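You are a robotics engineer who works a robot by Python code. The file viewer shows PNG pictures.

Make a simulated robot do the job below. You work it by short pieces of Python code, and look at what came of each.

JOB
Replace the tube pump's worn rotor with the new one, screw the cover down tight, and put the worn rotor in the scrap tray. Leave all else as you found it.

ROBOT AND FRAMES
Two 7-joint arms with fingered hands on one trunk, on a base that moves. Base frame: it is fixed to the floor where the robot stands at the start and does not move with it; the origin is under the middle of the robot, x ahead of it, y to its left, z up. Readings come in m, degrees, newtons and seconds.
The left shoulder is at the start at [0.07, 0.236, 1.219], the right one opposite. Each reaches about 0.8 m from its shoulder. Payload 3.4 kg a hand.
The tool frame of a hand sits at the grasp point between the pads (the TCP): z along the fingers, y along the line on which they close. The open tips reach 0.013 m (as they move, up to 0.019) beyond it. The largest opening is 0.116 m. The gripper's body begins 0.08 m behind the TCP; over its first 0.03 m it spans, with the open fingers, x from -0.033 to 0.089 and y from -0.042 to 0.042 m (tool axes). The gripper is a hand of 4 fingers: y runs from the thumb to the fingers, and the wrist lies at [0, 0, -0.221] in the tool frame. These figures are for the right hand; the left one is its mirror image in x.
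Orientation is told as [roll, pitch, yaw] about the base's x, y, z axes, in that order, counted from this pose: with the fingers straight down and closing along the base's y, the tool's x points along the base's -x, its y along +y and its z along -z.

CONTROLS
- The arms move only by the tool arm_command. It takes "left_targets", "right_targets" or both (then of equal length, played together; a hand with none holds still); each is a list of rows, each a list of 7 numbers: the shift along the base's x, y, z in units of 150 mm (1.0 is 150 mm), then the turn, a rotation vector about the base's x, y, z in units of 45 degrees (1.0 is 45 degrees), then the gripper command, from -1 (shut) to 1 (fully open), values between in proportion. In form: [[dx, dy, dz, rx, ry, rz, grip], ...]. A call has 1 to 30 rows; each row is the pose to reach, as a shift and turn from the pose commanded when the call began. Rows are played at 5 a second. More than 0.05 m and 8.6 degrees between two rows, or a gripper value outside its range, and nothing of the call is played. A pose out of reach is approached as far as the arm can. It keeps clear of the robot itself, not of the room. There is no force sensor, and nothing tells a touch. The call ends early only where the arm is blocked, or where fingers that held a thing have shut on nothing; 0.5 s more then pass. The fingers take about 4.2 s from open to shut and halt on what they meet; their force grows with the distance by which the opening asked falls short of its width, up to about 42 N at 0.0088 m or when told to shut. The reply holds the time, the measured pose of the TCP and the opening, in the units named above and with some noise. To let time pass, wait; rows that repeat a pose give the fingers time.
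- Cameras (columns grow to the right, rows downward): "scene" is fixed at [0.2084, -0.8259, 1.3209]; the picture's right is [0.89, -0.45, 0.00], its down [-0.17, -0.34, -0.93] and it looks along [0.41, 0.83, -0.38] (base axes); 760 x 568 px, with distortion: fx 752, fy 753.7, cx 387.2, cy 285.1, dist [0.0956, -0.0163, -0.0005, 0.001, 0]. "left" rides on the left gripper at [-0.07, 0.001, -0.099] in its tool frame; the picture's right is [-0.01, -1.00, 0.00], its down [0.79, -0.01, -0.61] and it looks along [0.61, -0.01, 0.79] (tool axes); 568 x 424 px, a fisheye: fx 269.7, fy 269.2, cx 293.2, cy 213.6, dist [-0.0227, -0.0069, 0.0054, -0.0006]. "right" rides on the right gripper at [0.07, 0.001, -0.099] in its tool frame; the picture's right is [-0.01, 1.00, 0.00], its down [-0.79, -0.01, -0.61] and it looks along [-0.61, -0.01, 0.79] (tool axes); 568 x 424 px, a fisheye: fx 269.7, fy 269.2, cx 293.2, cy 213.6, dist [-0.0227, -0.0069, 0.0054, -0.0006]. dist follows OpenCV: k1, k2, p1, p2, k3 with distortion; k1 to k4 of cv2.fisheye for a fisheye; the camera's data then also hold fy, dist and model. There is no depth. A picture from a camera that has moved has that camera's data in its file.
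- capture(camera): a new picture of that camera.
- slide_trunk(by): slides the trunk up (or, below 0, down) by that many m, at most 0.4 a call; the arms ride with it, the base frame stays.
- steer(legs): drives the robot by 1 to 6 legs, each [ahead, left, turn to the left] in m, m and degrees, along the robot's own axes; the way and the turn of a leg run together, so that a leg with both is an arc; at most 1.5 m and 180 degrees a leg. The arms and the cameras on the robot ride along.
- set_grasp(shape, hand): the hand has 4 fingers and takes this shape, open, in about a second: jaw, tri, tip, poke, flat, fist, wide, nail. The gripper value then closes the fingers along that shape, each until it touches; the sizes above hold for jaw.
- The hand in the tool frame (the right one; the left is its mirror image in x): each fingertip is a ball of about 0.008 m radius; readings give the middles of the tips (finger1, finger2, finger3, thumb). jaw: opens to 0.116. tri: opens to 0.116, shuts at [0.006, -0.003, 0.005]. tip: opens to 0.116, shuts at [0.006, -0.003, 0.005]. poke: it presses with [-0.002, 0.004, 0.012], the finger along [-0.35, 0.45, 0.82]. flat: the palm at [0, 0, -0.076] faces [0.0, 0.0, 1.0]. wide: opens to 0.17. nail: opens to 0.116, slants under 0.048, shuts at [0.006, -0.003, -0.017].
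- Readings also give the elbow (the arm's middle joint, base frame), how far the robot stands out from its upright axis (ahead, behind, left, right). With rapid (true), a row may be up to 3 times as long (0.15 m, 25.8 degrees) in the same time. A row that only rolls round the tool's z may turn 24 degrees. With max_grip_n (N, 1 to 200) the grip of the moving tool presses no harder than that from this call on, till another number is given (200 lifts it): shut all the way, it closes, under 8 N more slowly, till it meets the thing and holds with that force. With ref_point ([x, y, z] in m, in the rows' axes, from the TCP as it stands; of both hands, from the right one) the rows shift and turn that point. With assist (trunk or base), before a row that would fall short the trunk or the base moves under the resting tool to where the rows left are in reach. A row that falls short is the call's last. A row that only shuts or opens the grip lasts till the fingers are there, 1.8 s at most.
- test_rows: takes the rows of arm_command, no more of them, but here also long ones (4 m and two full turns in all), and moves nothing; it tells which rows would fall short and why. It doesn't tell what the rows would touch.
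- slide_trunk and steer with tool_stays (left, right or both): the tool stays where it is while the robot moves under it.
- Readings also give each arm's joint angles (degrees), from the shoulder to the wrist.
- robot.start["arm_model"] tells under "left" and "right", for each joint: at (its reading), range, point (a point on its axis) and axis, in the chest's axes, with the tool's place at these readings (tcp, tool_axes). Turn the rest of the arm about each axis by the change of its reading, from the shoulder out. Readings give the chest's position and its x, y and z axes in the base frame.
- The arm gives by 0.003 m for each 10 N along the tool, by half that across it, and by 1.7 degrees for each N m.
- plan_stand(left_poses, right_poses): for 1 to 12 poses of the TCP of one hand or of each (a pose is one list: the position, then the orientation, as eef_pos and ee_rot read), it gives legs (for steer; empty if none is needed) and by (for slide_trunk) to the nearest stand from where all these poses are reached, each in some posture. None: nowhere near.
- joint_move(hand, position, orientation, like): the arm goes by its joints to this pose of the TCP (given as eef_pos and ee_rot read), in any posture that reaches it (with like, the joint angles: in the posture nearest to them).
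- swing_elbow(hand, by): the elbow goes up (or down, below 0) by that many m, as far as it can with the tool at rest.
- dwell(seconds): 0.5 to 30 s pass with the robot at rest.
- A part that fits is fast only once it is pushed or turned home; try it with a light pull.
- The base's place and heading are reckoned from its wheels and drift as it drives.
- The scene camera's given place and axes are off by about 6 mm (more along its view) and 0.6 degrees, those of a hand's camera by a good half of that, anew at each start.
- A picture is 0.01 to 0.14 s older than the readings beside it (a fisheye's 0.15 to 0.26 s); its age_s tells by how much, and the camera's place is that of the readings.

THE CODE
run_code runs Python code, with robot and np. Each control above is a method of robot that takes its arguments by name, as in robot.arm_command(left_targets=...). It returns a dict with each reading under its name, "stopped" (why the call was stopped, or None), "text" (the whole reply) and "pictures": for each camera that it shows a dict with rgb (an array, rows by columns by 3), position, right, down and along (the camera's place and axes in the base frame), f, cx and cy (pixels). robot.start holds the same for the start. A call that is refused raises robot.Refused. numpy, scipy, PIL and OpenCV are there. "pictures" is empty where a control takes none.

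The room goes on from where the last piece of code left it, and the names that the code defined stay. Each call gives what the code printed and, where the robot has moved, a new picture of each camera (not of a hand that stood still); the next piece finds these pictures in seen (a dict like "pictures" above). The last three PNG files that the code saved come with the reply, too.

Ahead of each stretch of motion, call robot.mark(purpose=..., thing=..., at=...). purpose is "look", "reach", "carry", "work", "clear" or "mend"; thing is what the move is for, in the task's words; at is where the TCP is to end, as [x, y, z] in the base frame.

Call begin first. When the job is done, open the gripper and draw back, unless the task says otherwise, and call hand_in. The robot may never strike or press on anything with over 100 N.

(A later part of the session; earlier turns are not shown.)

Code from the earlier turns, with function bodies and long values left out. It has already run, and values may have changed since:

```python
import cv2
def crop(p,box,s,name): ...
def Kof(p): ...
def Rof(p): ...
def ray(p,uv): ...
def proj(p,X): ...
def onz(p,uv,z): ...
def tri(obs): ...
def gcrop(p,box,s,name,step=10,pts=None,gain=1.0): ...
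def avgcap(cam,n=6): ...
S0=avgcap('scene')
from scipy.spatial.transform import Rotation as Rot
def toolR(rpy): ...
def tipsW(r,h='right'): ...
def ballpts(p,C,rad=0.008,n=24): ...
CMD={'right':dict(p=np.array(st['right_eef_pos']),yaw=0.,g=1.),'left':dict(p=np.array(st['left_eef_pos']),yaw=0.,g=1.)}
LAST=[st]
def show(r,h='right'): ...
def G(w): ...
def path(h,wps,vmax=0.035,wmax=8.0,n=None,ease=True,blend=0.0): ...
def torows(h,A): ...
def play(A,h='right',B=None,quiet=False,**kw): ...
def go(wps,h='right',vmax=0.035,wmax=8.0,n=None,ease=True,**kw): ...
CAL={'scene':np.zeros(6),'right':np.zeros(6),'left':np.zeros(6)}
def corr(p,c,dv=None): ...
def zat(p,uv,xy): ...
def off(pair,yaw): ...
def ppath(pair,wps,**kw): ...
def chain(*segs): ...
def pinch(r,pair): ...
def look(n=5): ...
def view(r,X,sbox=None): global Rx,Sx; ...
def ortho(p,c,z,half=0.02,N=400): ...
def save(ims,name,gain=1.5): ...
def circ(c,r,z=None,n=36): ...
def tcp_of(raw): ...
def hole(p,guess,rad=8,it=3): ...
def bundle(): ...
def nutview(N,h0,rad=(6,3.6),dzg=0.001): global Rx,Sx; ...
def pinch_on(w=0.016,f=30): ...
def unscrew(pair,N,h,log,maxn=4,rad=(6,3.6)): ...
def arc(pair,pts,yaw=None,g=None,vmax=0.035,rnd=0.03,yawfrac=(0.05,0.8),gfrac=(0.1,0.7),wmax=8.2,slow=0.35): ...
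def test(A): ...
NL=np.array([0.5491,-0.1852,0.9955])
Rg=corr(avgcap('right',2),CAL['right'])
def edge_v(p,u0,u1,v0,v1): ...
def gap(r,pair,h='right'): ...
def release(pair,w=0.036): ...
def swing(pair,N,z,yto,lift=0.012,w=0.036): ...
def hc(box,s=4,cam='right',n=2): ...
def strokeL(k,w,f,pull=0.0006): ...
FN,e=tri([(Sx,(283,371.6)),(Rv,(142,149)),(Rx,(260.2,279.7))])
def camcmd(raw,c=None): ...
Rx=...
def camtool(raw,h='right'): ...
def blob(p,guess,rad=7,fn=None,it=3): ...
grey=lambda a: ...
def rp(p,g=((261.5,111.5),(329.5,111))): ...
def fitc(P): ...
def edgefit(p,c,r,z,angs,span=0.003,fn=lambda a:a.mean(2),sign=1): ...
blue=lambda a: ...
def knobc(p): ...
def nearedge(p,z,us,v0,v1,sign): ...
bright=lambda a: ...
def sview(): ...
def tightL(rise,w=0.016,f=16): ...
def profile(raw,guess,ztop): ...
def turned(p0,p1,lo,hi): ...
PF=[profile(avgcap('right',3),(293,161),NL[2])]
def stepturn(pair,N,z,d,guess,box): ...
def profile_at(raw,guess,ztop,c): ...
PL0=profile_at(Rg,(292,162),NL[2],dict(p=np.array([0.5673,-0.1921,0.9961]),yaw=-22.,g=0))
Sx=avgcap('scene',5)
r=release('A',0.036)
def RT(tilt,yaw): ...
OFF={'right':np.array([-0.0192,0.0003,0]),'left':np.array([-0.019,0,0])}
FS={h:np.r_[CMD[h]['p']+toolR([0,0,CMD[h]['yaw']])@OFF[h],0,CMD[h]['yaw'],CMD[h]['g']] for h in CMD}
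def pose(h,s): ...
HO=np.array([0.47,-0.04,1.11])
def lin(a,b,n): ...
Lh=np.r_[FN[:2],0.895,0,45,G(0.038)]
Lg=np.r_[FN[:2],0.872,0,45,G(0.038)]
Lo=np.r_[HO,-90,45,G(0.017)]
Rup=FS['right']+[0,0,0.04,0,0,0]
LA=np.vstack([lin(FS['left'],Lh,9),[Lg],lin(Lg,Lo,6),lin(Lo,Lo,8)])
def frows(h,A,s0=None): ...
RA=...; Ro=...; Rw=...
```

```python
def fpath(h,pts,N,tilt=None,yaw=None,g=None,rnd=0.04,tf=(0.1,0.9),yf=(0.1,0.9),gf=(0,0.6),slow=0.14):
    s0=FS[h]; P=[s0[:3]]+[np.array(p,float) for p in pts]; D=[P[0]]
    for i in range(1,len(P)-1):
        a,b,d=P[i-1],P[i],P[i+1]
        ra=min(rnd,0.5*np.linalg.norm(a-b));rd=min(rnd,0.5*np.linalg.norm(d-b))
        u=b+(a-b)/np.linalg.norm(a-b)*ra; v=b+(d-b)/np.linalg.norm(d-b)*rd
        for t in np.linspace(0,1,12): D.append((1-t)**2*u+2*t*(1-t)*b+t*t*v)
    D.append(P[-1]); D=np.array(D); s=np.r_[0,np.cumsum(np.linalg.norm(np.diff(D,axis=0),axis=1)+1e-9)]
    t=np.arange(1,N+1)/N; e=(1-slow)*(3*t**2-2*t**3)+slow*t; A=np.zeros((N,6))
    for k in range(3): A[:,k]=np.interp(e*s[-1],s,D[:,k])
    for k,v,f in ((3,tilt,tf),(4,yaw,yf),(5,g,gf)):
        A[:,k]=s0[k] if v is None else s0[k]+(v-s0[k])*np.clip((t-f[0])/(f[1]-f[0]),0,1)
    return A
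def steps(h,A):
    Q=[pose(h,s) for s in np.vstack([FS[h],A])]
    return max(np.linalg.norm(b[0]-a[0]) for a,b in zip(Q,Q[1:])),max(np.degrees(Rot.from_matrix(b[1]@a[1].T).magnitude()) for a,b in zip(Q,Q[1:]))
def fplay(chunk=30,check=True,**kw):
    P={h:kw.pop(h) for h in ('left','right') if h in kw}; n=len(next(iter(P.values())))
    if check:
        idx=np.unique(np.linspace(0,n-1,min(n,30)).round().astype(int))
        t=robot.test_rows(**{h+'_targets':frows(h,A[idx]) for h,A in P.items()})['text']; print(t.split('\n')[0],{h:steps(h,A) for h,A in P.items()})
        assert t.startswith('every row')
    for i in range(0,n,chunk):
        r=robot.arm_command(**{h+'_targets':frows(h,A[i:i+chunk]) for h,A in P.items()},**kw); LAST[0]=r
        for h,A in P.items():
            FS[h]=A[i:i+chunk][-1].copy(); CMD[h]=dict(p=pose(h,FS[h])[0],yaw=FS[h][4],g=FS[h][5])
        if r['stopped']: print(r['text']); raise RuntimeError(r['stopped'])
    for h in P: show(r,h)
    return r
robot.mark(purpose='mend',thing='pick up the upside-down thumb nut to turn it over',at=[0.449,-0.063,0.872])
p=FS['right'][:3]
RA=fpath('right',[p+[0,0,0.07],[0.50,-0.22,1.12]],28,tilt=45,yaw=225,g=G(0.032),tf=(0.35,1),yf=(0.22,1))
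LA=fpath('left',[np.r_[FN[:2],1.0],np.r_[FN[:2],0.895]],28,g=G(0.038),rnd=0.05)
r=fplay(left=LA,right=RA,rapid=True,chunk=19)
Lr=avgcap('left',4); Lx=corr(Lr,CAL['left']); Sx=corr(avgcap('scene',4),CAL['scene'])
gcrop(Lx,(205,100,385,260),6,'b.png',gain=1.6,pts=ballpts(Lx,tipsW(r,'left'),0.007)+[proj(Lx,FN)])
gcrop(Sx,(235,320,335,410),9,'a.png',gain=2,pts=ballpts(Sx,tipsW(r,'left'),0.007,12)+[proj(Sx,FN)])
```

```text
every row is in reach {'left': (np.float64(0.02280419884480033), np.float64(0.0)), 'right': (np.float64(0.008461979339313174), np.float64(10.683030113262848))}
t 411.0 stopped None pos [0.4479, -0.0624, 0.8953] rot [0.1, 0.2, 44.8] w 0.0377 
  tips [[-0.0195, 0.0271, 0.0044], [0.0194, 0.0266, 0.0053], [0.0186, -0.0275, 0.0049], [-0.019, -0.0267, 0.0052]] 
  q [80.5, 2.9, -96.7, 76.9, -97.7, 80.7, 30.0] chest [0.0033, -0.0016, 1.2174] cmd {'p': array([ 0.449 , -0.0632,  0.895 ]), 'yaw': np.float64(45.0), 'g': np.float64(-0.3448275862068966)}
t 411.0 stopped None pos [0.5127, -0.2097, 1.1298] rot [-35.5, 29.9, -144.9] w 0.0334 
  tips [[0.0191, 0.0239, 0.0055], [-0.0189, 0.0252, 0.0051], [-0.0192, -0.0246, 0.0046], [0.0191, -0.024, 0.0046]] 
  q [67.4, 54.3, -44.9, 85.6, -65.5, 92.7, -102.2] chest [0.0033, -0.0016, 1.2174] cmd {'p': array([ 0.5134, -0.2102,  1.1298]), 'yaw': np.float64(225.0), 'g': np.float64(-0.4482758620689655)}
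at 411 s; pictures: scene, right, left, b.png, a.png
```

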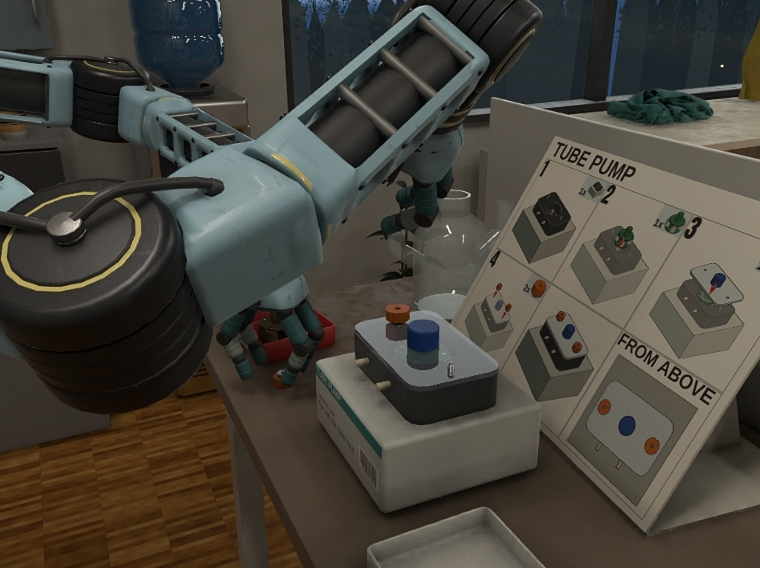

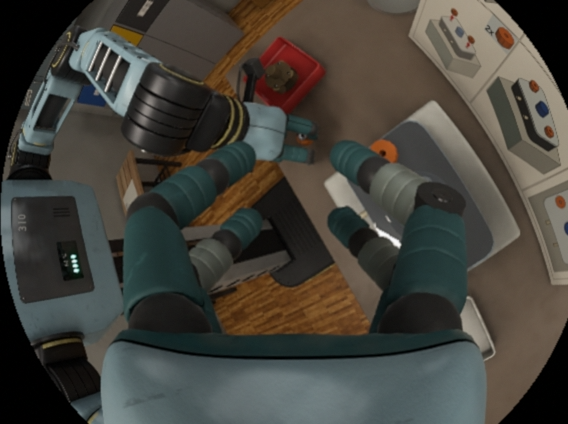

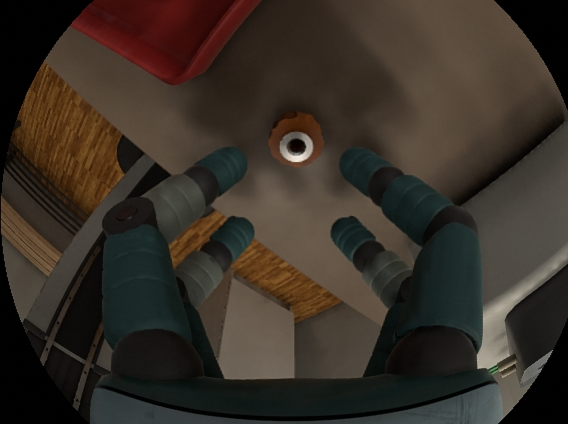

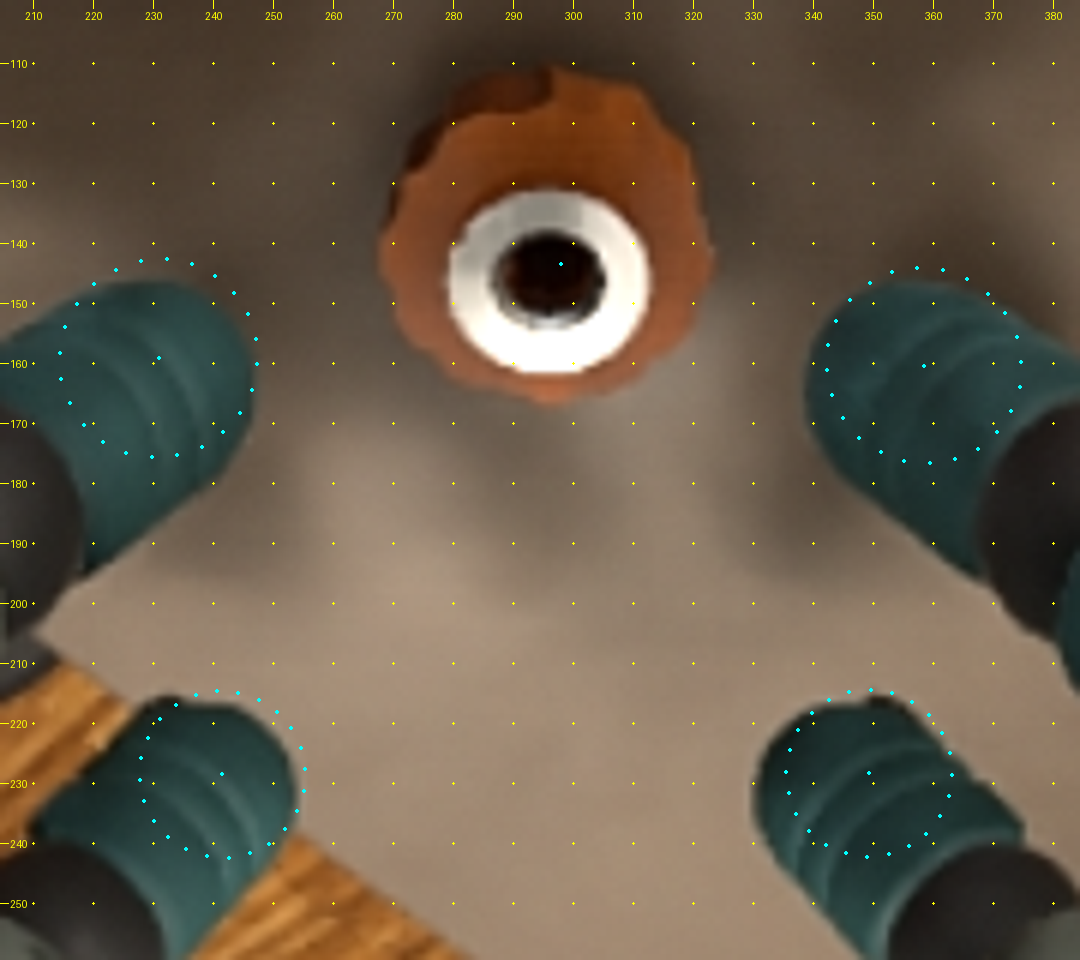

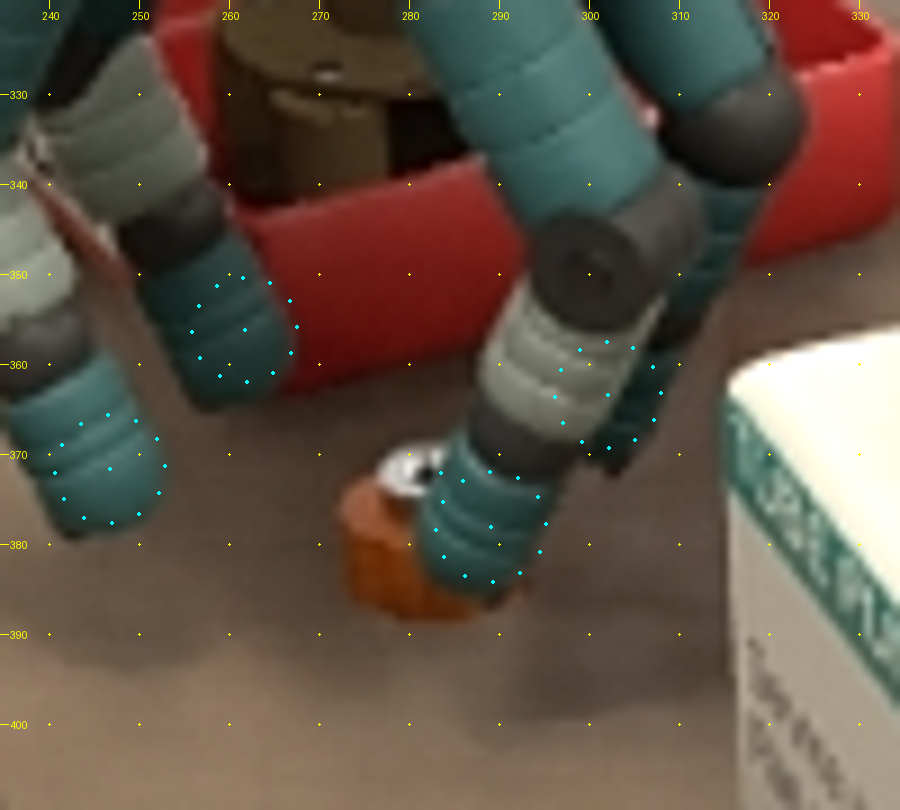

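```python
tm=onz(Lx,(293,164.7),0.8953-0.005); nn=onz(Lx,(296,146.3),0.8738); d=(nn-tm)[:2]; print(tm,nn,d)
LP=FS['left'][:2]+d
r=fplay(left=fpath('left',[np.r_[LP,0.888],np.r_[LP,0.8718]],6,rnd=0.003),check=False)
La=avgcap('left',2); gcrop(La,(205,110,385,260),5,'a.png',gain=1.8)
Sx=corr(avgcap('scene',4),CAL['scene']);gcrop(Sx,(235,340,335,410),9,'c.png',gain=2.4,pts=ballpts(Sx,tipsW(r,'left'),0.007,12)+[proj(Sx,FN)])
```

```text
[ 0.4587 -0.0501  0.8903] [ 0.4607 -0.0501  0.8738] [ 0.002 -0.   ]
t 412.7 stopped None pos [0.4499, -0.0614, 0.8734] rot [-0.1, 0.1, 45.0] w 0.038 
  tips [[-0.0199, 0.026, 0.0041], [0.0191, 0.0261, 0.0045], [0.0186, -0.0275, 0.0049], [-0.019, -0.0267, 0.0052]] 
  q [78.5, 2.1, -98.2, 74.4, -99.1, 78.6, 28.9] chest [0.0029, -0.0016, 1.2175] cmd {'p': array([ 0.4509, -0.0632,  0.8718]), 'yaw': np.float64(45.0), 'g': np.float64(-0.3448275862068966)}
at 413 s; pictures: scene, left, a.png, c.png
```

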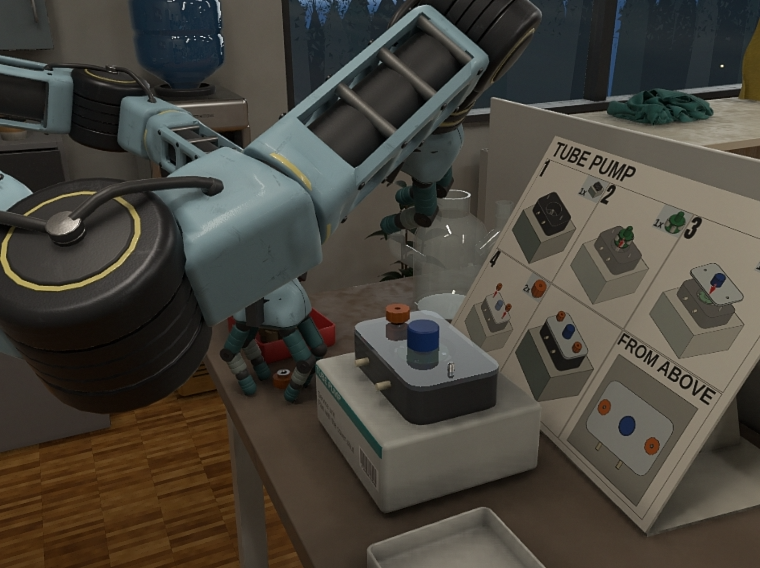

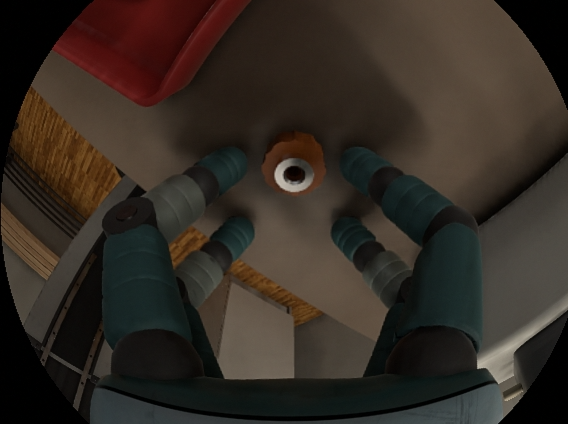

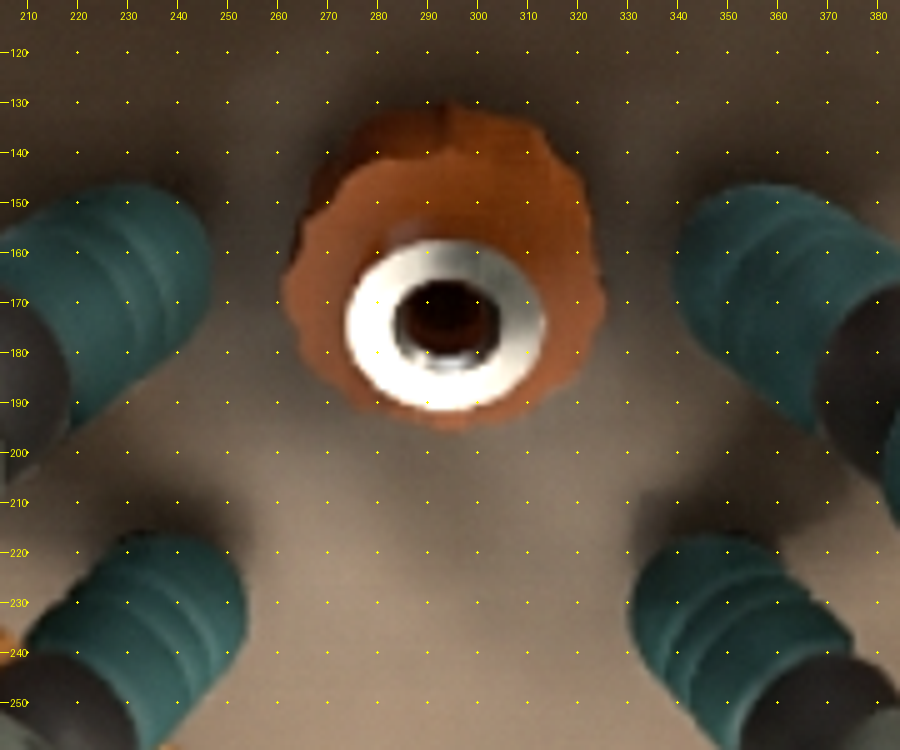

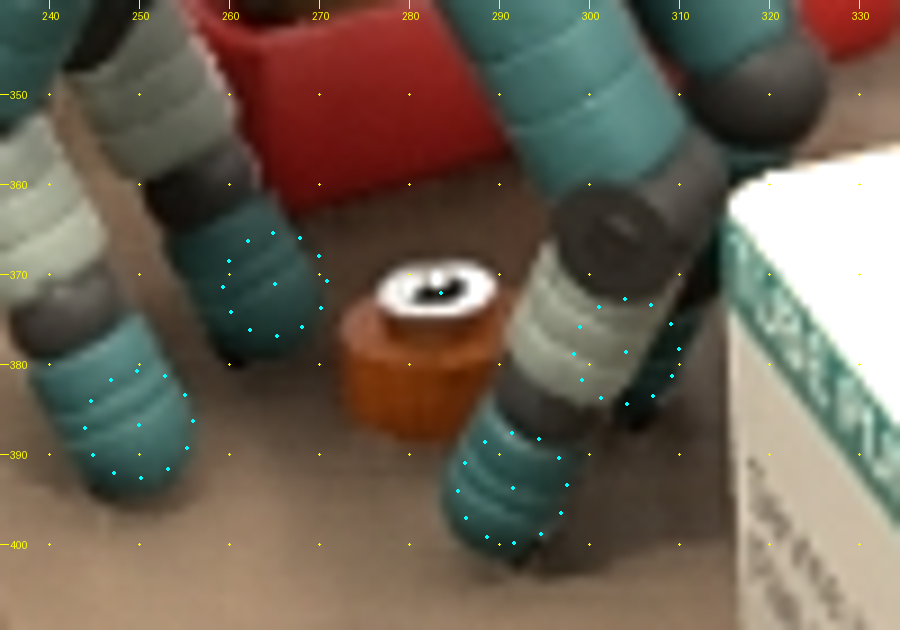

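```python
def fgrip(h,w,**kw):
    s=FS[h].copy(); s[5]=G(w); return fplay(check=False,**{h:np.array([s])},**kw)
r=fgrip('left',0.017,max_grip_n=11)
Lb=avgcap('left',2)
r=fplay(left=fpath('left',[np.r_[LP,0.892]],4),check=False)
Lc=avgcap('left',2)
save([cv2.resize(p['rgb'][110:260,225:365],None,fx=4,fy=4,interpolation=cv2.INTER_CUBIC) for p in (Lb,Lc)],'a.png',1.7)
Sx=corr(avgcap('scene',4),CAL['scene']);gcrop(Sx,(235,330,335,400),9,'c.png',gain=2.4)
```

```text
t 413.7 stopped None pos [0.4501, -0.0614, 0.8734] rot [-0.1, 0.2, 44.7] w 0.0234 
  tips [[-0.0193, 0.0169, 0.0033], [0.0189, 0.007, 0.0003], [0.0195, -0.0054, 0.0], [-0.0195, -0.018, 0.0026]] 
  q [78.4, 2.1, -98.2, 74.4, -99.2, 78.4, 28.9] chest [0.0031, -0.0018, 1.2174] cmd {'p': array([ 0.4509, -0.0632,  0.8718]), 'yaw': np.float64(45.0), 'g': np.float64(-0.7068965517241379)}
t 415.1 stopped None pos [0.4493, -0.0618, 0.8923] rot [-0.1, 0.2, 44.9] w 0.0224 
  tips [[-0.0193, 0.0169, 0.0033], [0.019, 0.0064, 0.0], [0.0195, -0.0077, -0.0004], [-0.0195, -0.018, 0.0026]] 
  q [80.2, 2.8, -96.9, 76.2, -97.8, 80.4, 29.5] chest [0.0033, -0.0017, 1.2174] cmd {'p': array([ 0.4509, -0.0632,  0.892 ]), 'yaw': np.float64(45.0), 'g': np.float64(-0.7068965517241379)}
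at 415 s; pictures: scene, left, a.png, c.png
```

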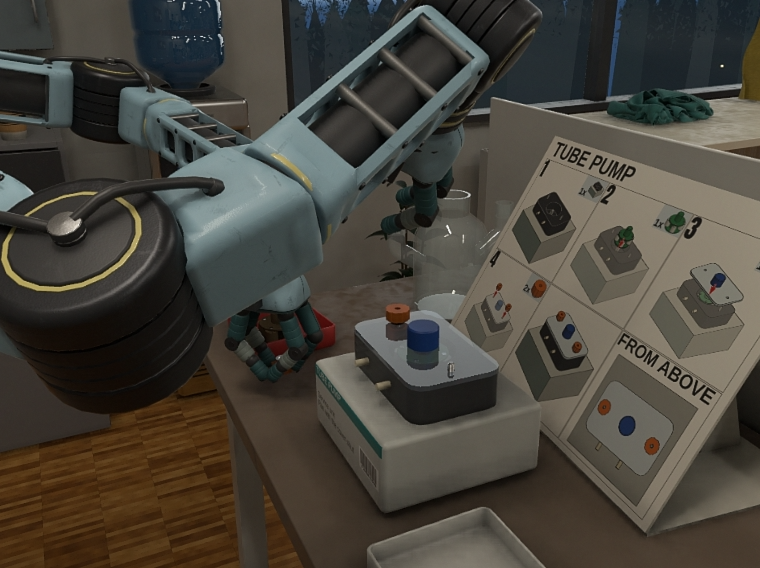

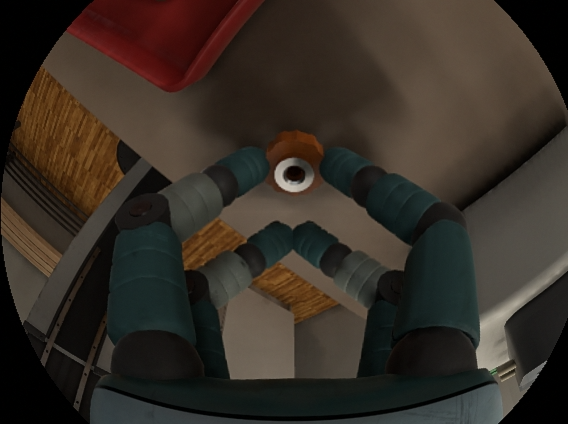

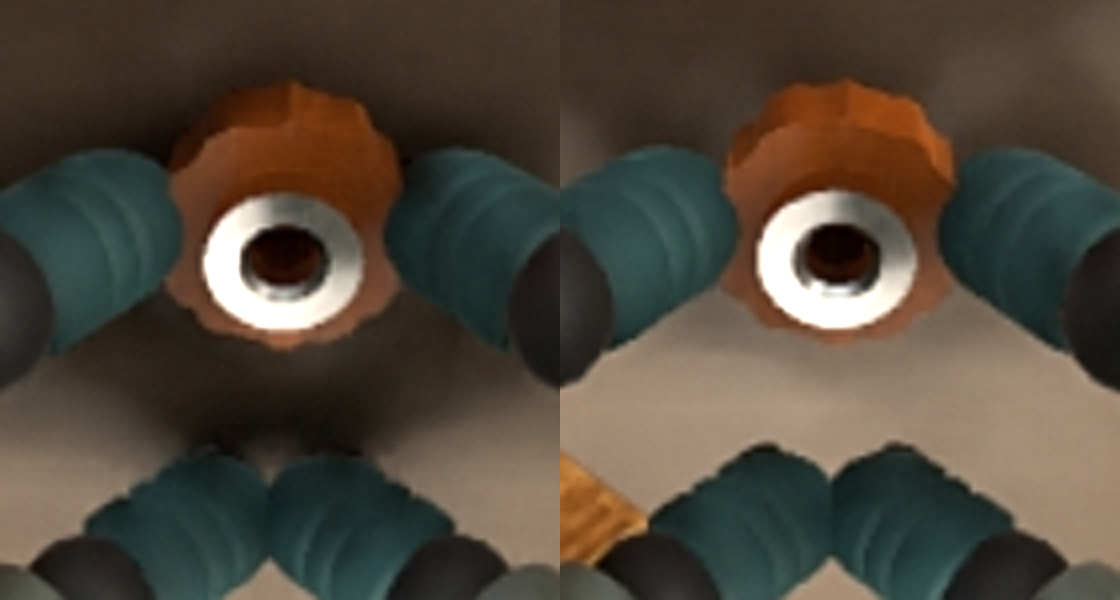

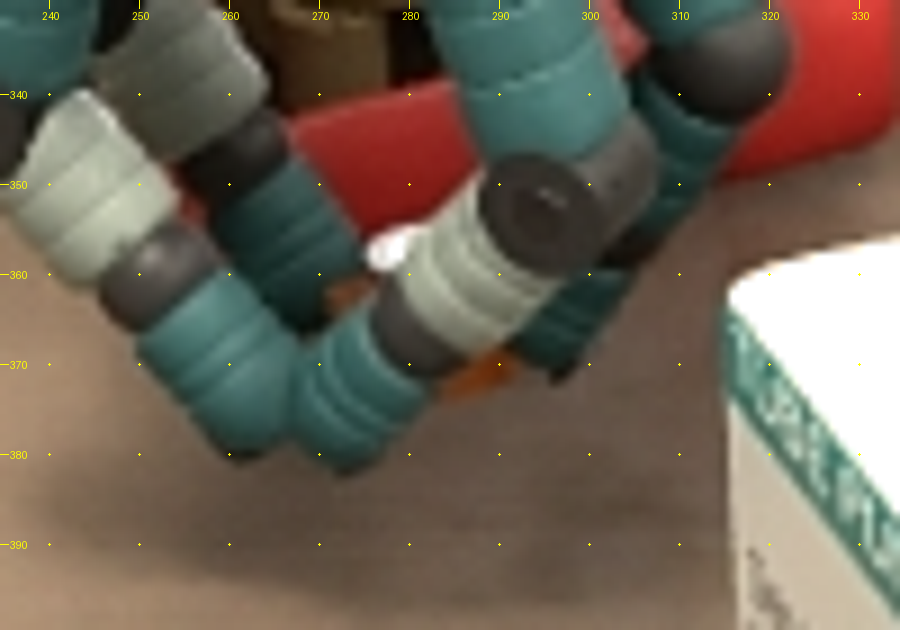

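```python
robot.mark(purpose='mend',thing='pass the thumb nut to the right hand, right way up',at=list(HO))
LA=fpath('left',[np.r_[LP,0.96],HO],24,tilt=-90,tf=(0.22,0.95))
RA=fpath('right',[HO+[0,-0.044,0]],24,tilt=90,tf=(0.05,0.9))
r=fplay(left=LA,right=RA)
def look3(n=4):
    global Sx,Rx,Lx,Rr,Lr
    Rr=avgcap('right',n);Lr=avgcap('left',n)
    Sx=corr(avgcap('scene',n),CAL['scene']);Rx=corr(Rr,CAL['right']);Lx=corr(Lr,CAL['left'])
look3()
gcrop(Rx,(195,110,395,280),5,'a.png',gain=1.8);gcrop(Lx,(195,80,395,260),5,'b.png',gain=1.8)
u,v=np.round(proj(Sx,HO)).astype(int); gcrop(Sx,(u-60,v-50,u+60,v+50),8,'c.png',gain=1.8)
```

```text
every row is in reach {'left': (np.float64(0.014054733307222242), np.float64(5.1369863013698875)), 'right': (np.float64(0.007811774292781817), np.float64(2.205882352941196))}
t 420.9 stopped None pos [0.4541, -0.0388, 1.1241] rot [-90.1, 45.1, 0.1] w 0.0208 
  tips [[-0.0191, 0.0155, 0.0029], [0.019, 0.0064, 0.0], [0.0195, -0.0077, -0.0004], [-0.0193, -0.019, 0.0043]] 
  q [41.6, 38.4, -47.4, 105.4, -49.9, 43.6, -23.1] chest [0.0029, 0.0, 1.2189] cmd {'p': array([ 0.4566, -0.04  ,  1.1234]), 'yaw': np.float64(45.0), 'g': np.float64(-0.7068965517241379)}
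t 420.9 stopped None pos [0.4827, -0.0842, 1.1252] rot [-89.9, 44.9, -179.9] w 0.0334 
  tips [[0.0191, 0.0239, 0.0055], [-0.0189, 0.0252, 0.0051], [-0.0192, -0.0246, 0.0046], [0.0191, -0.024, 0.0046]] 
  q [34.9, 46.4, -32.1, 97.3, -41.1, 63.0, -119.3] chest [0.0029, 0.0, 1.2189] cmd {'p': array([ 0.4834, -0.084 ,  1.1238]), 'yaw': np.float64(225.0), 'g': np.float64(-0.4482758620689655)}
at 421 s; pictures: scene, right, left, a.png, b.png, c.png
```

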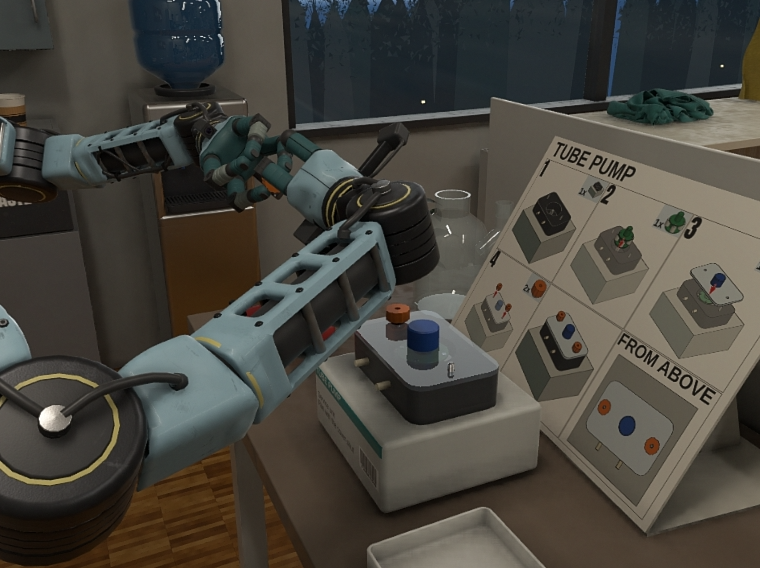

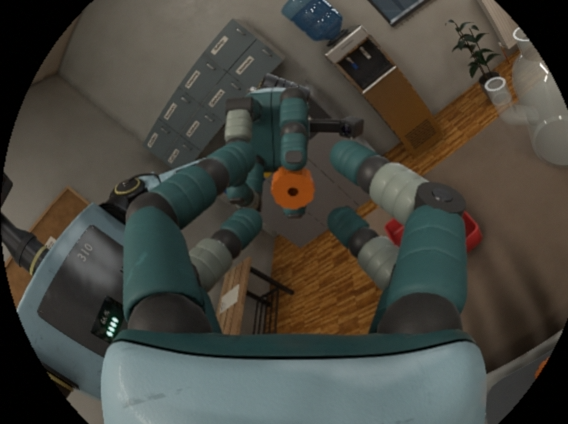

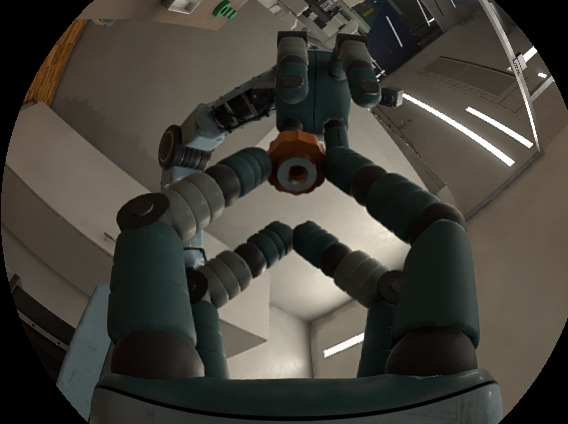

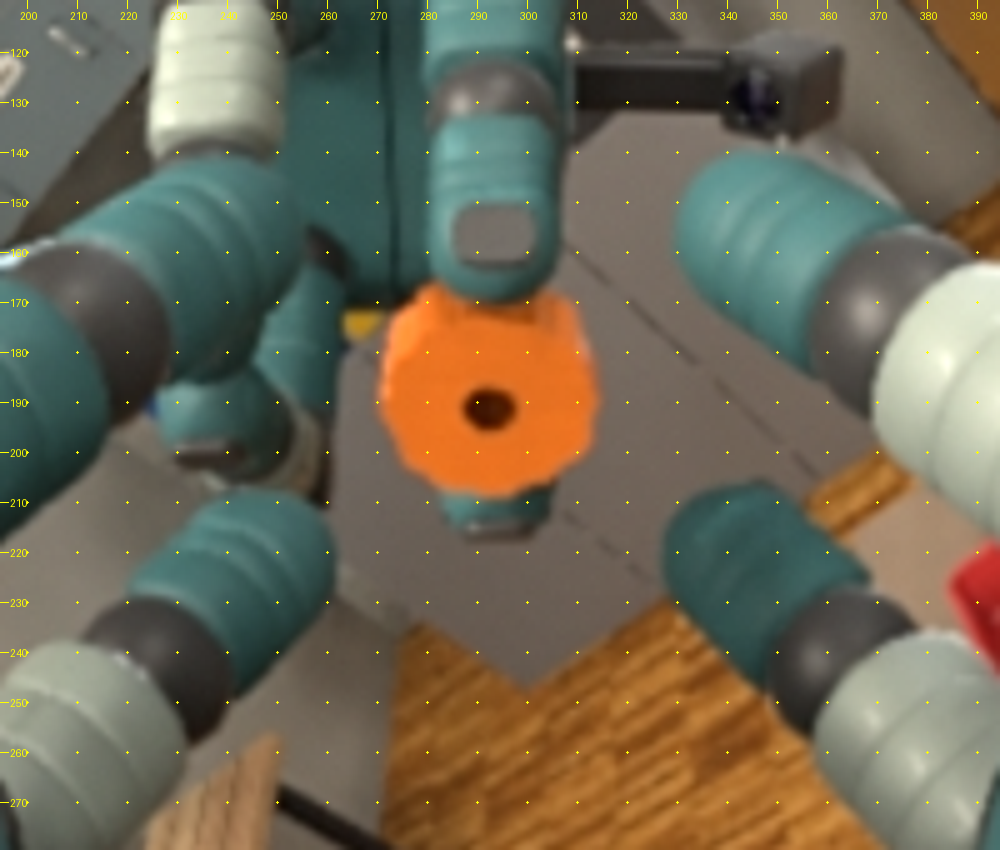

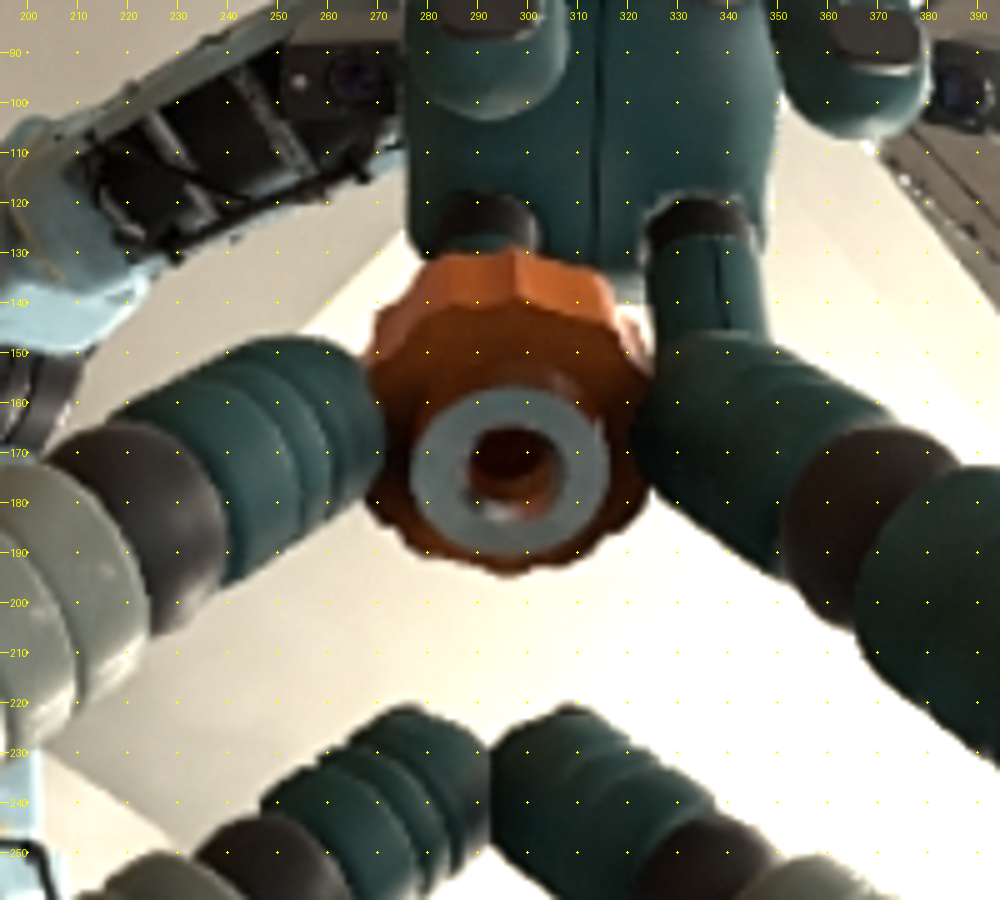

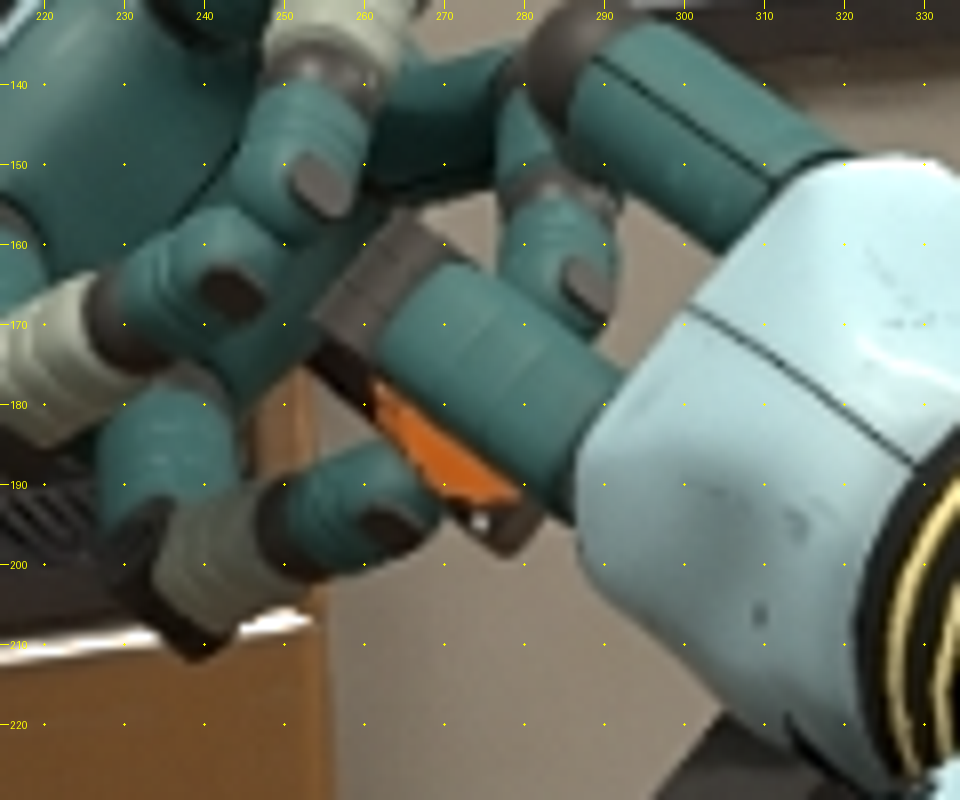

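```python
CT=camtool(Rr); hh=hole(Rr,(292.2,191.3),9); dr=ray(CT,hh)
for D in (0.153,0.155,0.157): print(D,CT['position']+D*dr)
print('ref at the stud',onz(CT,(293.24,229.31),0.001),np.linalg.norm(onz(CT,(293.24,229.31),0.001)-CT['position']))
zn=(-0.0395-0.0145)-(-0.0841); P=onz(CT,hh,zn); print(zn,P)
Rm=RT(90,225); dl=Rm@np.array([P[0]+0.0192,P[1]-0.0006,0]); print(dl)
tgt=FS['right'][:3]+dl+[0,0.018,0]
r=fplay(right=fpath('right',[tgt],5),check=False)
look3(3); hh2=hole(Rr,proj(CT,[-0.019,0,zn-0.018]),10); print(hh2,onz(CT,hh2,zn-0.018))
gcrop(Rx,(195,110,395,280),5,'a.png',gain=1.8);gcrop(Lx,(195,60,395,260),5,'b.png',gain=1.8,pts=ballpts(Lx,tipsW(r),0.0075,16)+ballpts(Lx,tipsW(r,'left'),0.0075,16))
```

```text
0.153 [-0.0139 -0.0004  0.0266]
0.155 [-0.015  -0.0004  0.0283]
0.157 [-0.0161 -0.0005  0.03  ]
ref at the stud [-0.0202 -0.0001  0.001 ] 0.1362332215797644
0.030099999999999995 [-0.0162 -0.0005  0.0301]
[0.0014 0.     0.0029]
t 422.2 stopped None pos [0.4834, -0.0666, 1.1275] rot [-89.9, 44.9, -179.9] w 0.0334 
  tips [[0.0191, 0.0239, 0.0055], [-0.0189, 0.0252, 0.0051], [-0.0192, -0.0246, 0.0046], [0.0191, -0.024, 0.0046]] 
  q [36.3, 44.5, -33.6, 97.8, -42.9, 61.0, -118.0] chest [0.0029, 0.0, 1.2189] cmd {'p': array([ 0.4848, -0.066 ,  1.1267]), 'yaw': np.float64(225.0), 'g': np.float64(-0.4482758620689655)}
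[293.451  213.0182] [-0.0183  0.0001  0.0121]
at 422 s; pictures: scene, right, a.png, b.png
```

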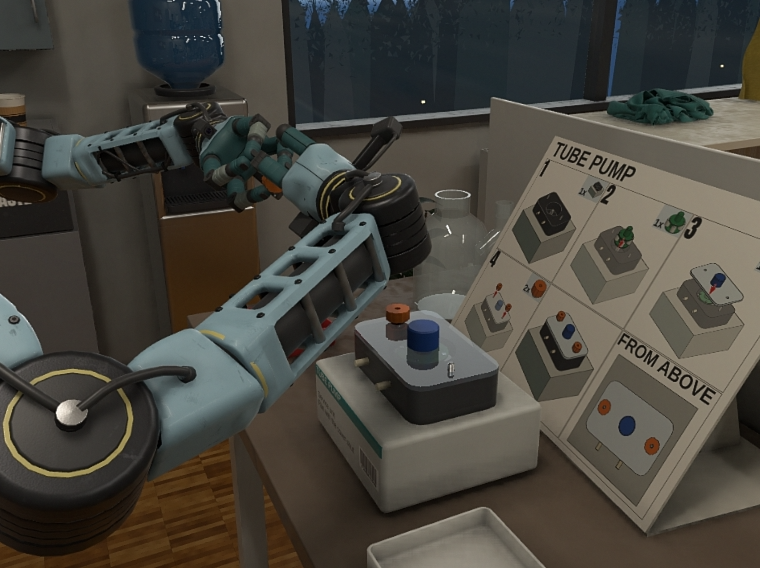

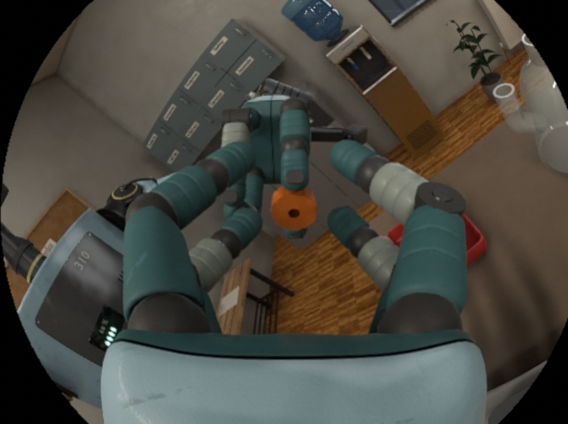

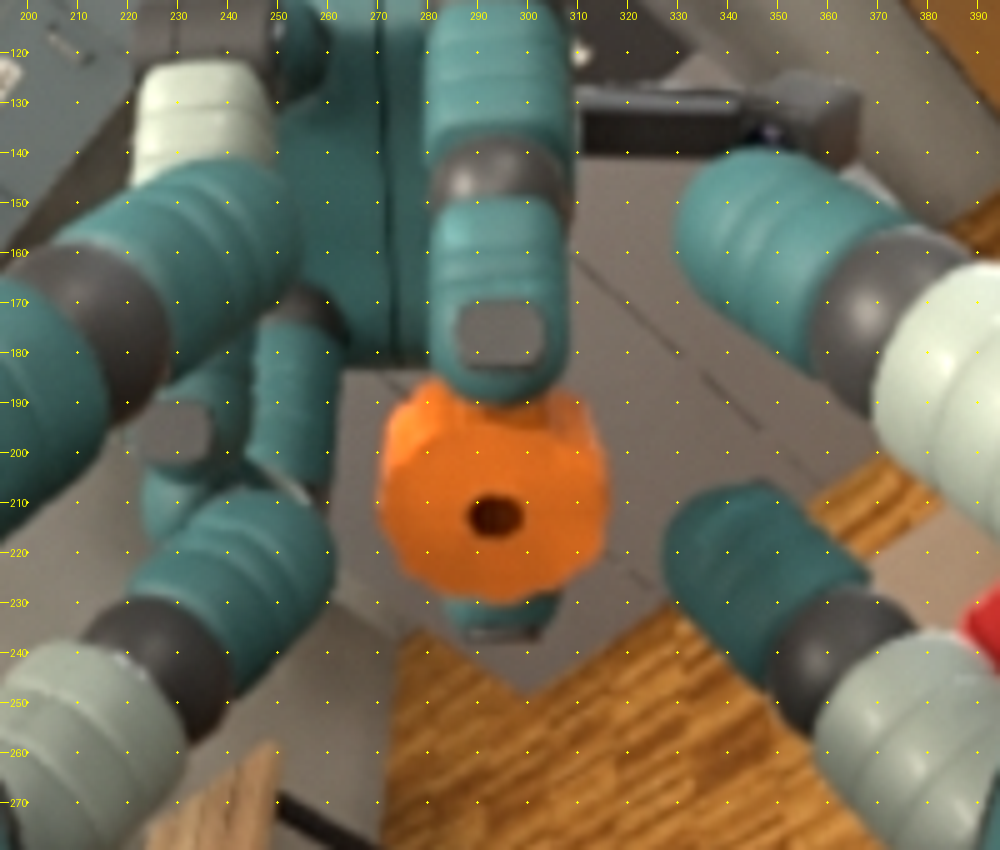

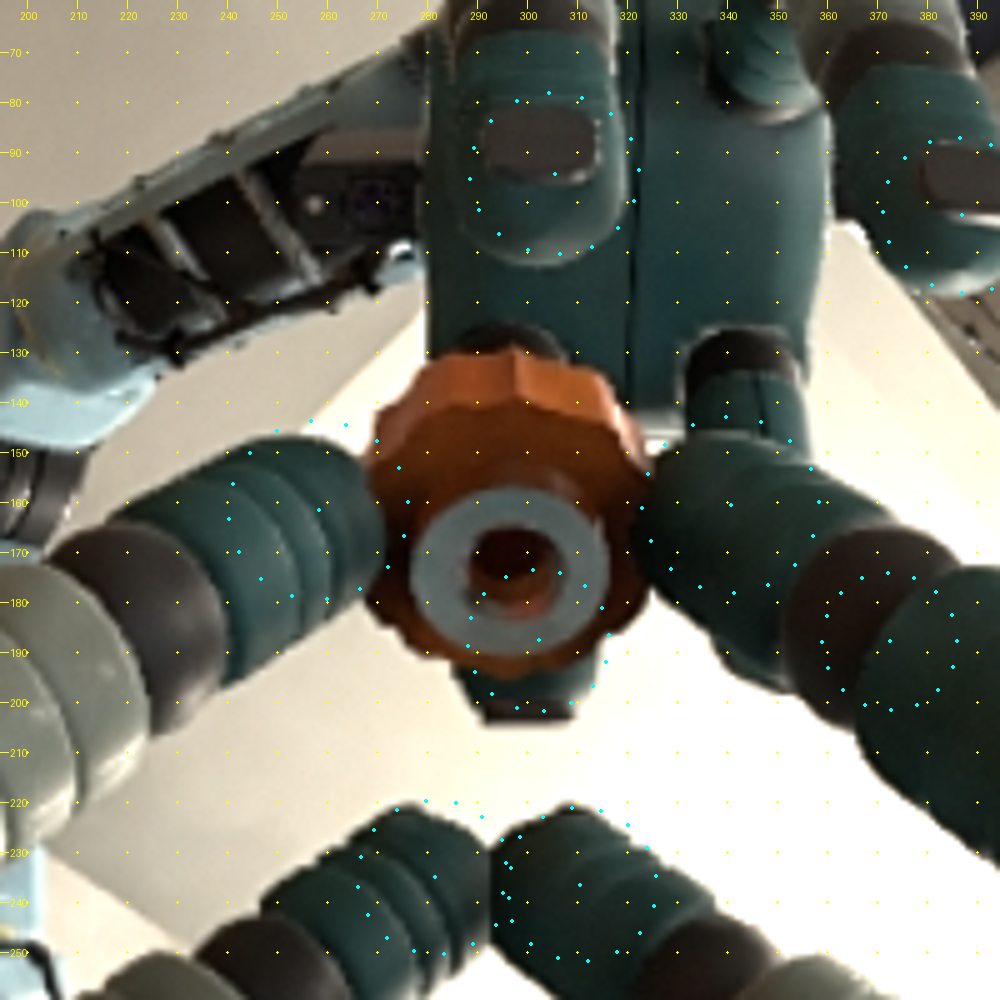

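```python
def rel(uvR,uvF,uvC,fy=0.025):
    # nut in the left camera: collar at its known depth, top face 16 mm farther
    RL=RT(-90,45); RR=RT(90,225)
    dC=ray(Lx,uvC); zdir=RL[:,2]; C=dC*(0.0945/(dC@zdir)); top=C+0.016*zdir    # from the left camera
    dF=ray(Lx,uvF); dR=ray(CT,uvR)
    # top = TCP + RR(CTpos + s dR); TCP + RR f = t dF
    f=np.array([-0.0192,fy,0.005]); b=top-RR@(CT['position']-f); A=np.c_[RR@dR,dF]
    s,res,_,_=np.linalg.lstsq(A,b,rcond=None); return CT['position']+s[0]*dR,np.sqrt(res)
e=onz(Lx,[(276.6,173.6),(316.4,173.6)],0); a=np.arccos(ray(Lx,(276.6,173.6))@ray(Lx,(316.4,173.6))); dC=ray(Lx,(296.5,173.6)); print('collar dia',a*0.0945/(dC@RT(-90,45)[:,2]))
print(rel(hh2,(302.4,96.5),(296.5,173.6)),rel(hh,(292.5,89),(296.5,173.6)))
```

```text
collar dia 0.01587757921877426
(array([-0.022,  0.   ,  0.017]), array([0.0004])) (array([-0.0176, -0.0005,  0.0323]), array([0.0005]))
at 422 s; pictures: none, as the robot has not moved
```

```python
tgt=FS['right'][:3]+Rm@np.array([-0.0024,-0.0004,0.0155])
mid=FS['right'][:3]+Rm@np.array([-0.0024,-0.0004,0.005])
r=fplay(right=fpath('right',[mid,tgt],6,rnd=0.002),check=False)
look3(3); hh3=hole(Rr,(293.5,228),10); print(hh3,onz(CT,hh3,0.001))
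gcrop(Rx,(195,110,395,280),5,'a.png',gain=1.8);gcrop(Lx,(195,60,395,260),5,'b.png',gain=1.8)
```

```text
t 423.7 stopped None pos [0.481, -0.0514, 1.1252] rot [-89.9, 44.7, -180.0] w 0.0334 
  tips [[0.0191, 0.0239, 0.0055], [-0.0189, 0.0252, 0.0051], [-0.0192, -0.0246, 0.0046], [0.0191, -0.024, 0.0046]] 
  q [36.6, 43.1, -34.9, 98.5, -44.4, 59.1, -117.3] chest [0.0029, 0.0001, 1.2189] cmd {'p': array([ 0.4828, -0.0505,  1.1253]), 'yaw': np.float64(225.0), 'g': np.float64(-0.4482758620689655)}
[293.9523 227.2514] [-0.0188  0.0003  0.001 ]
at 424 s; pictures: scene, right, a.png, b.png
```

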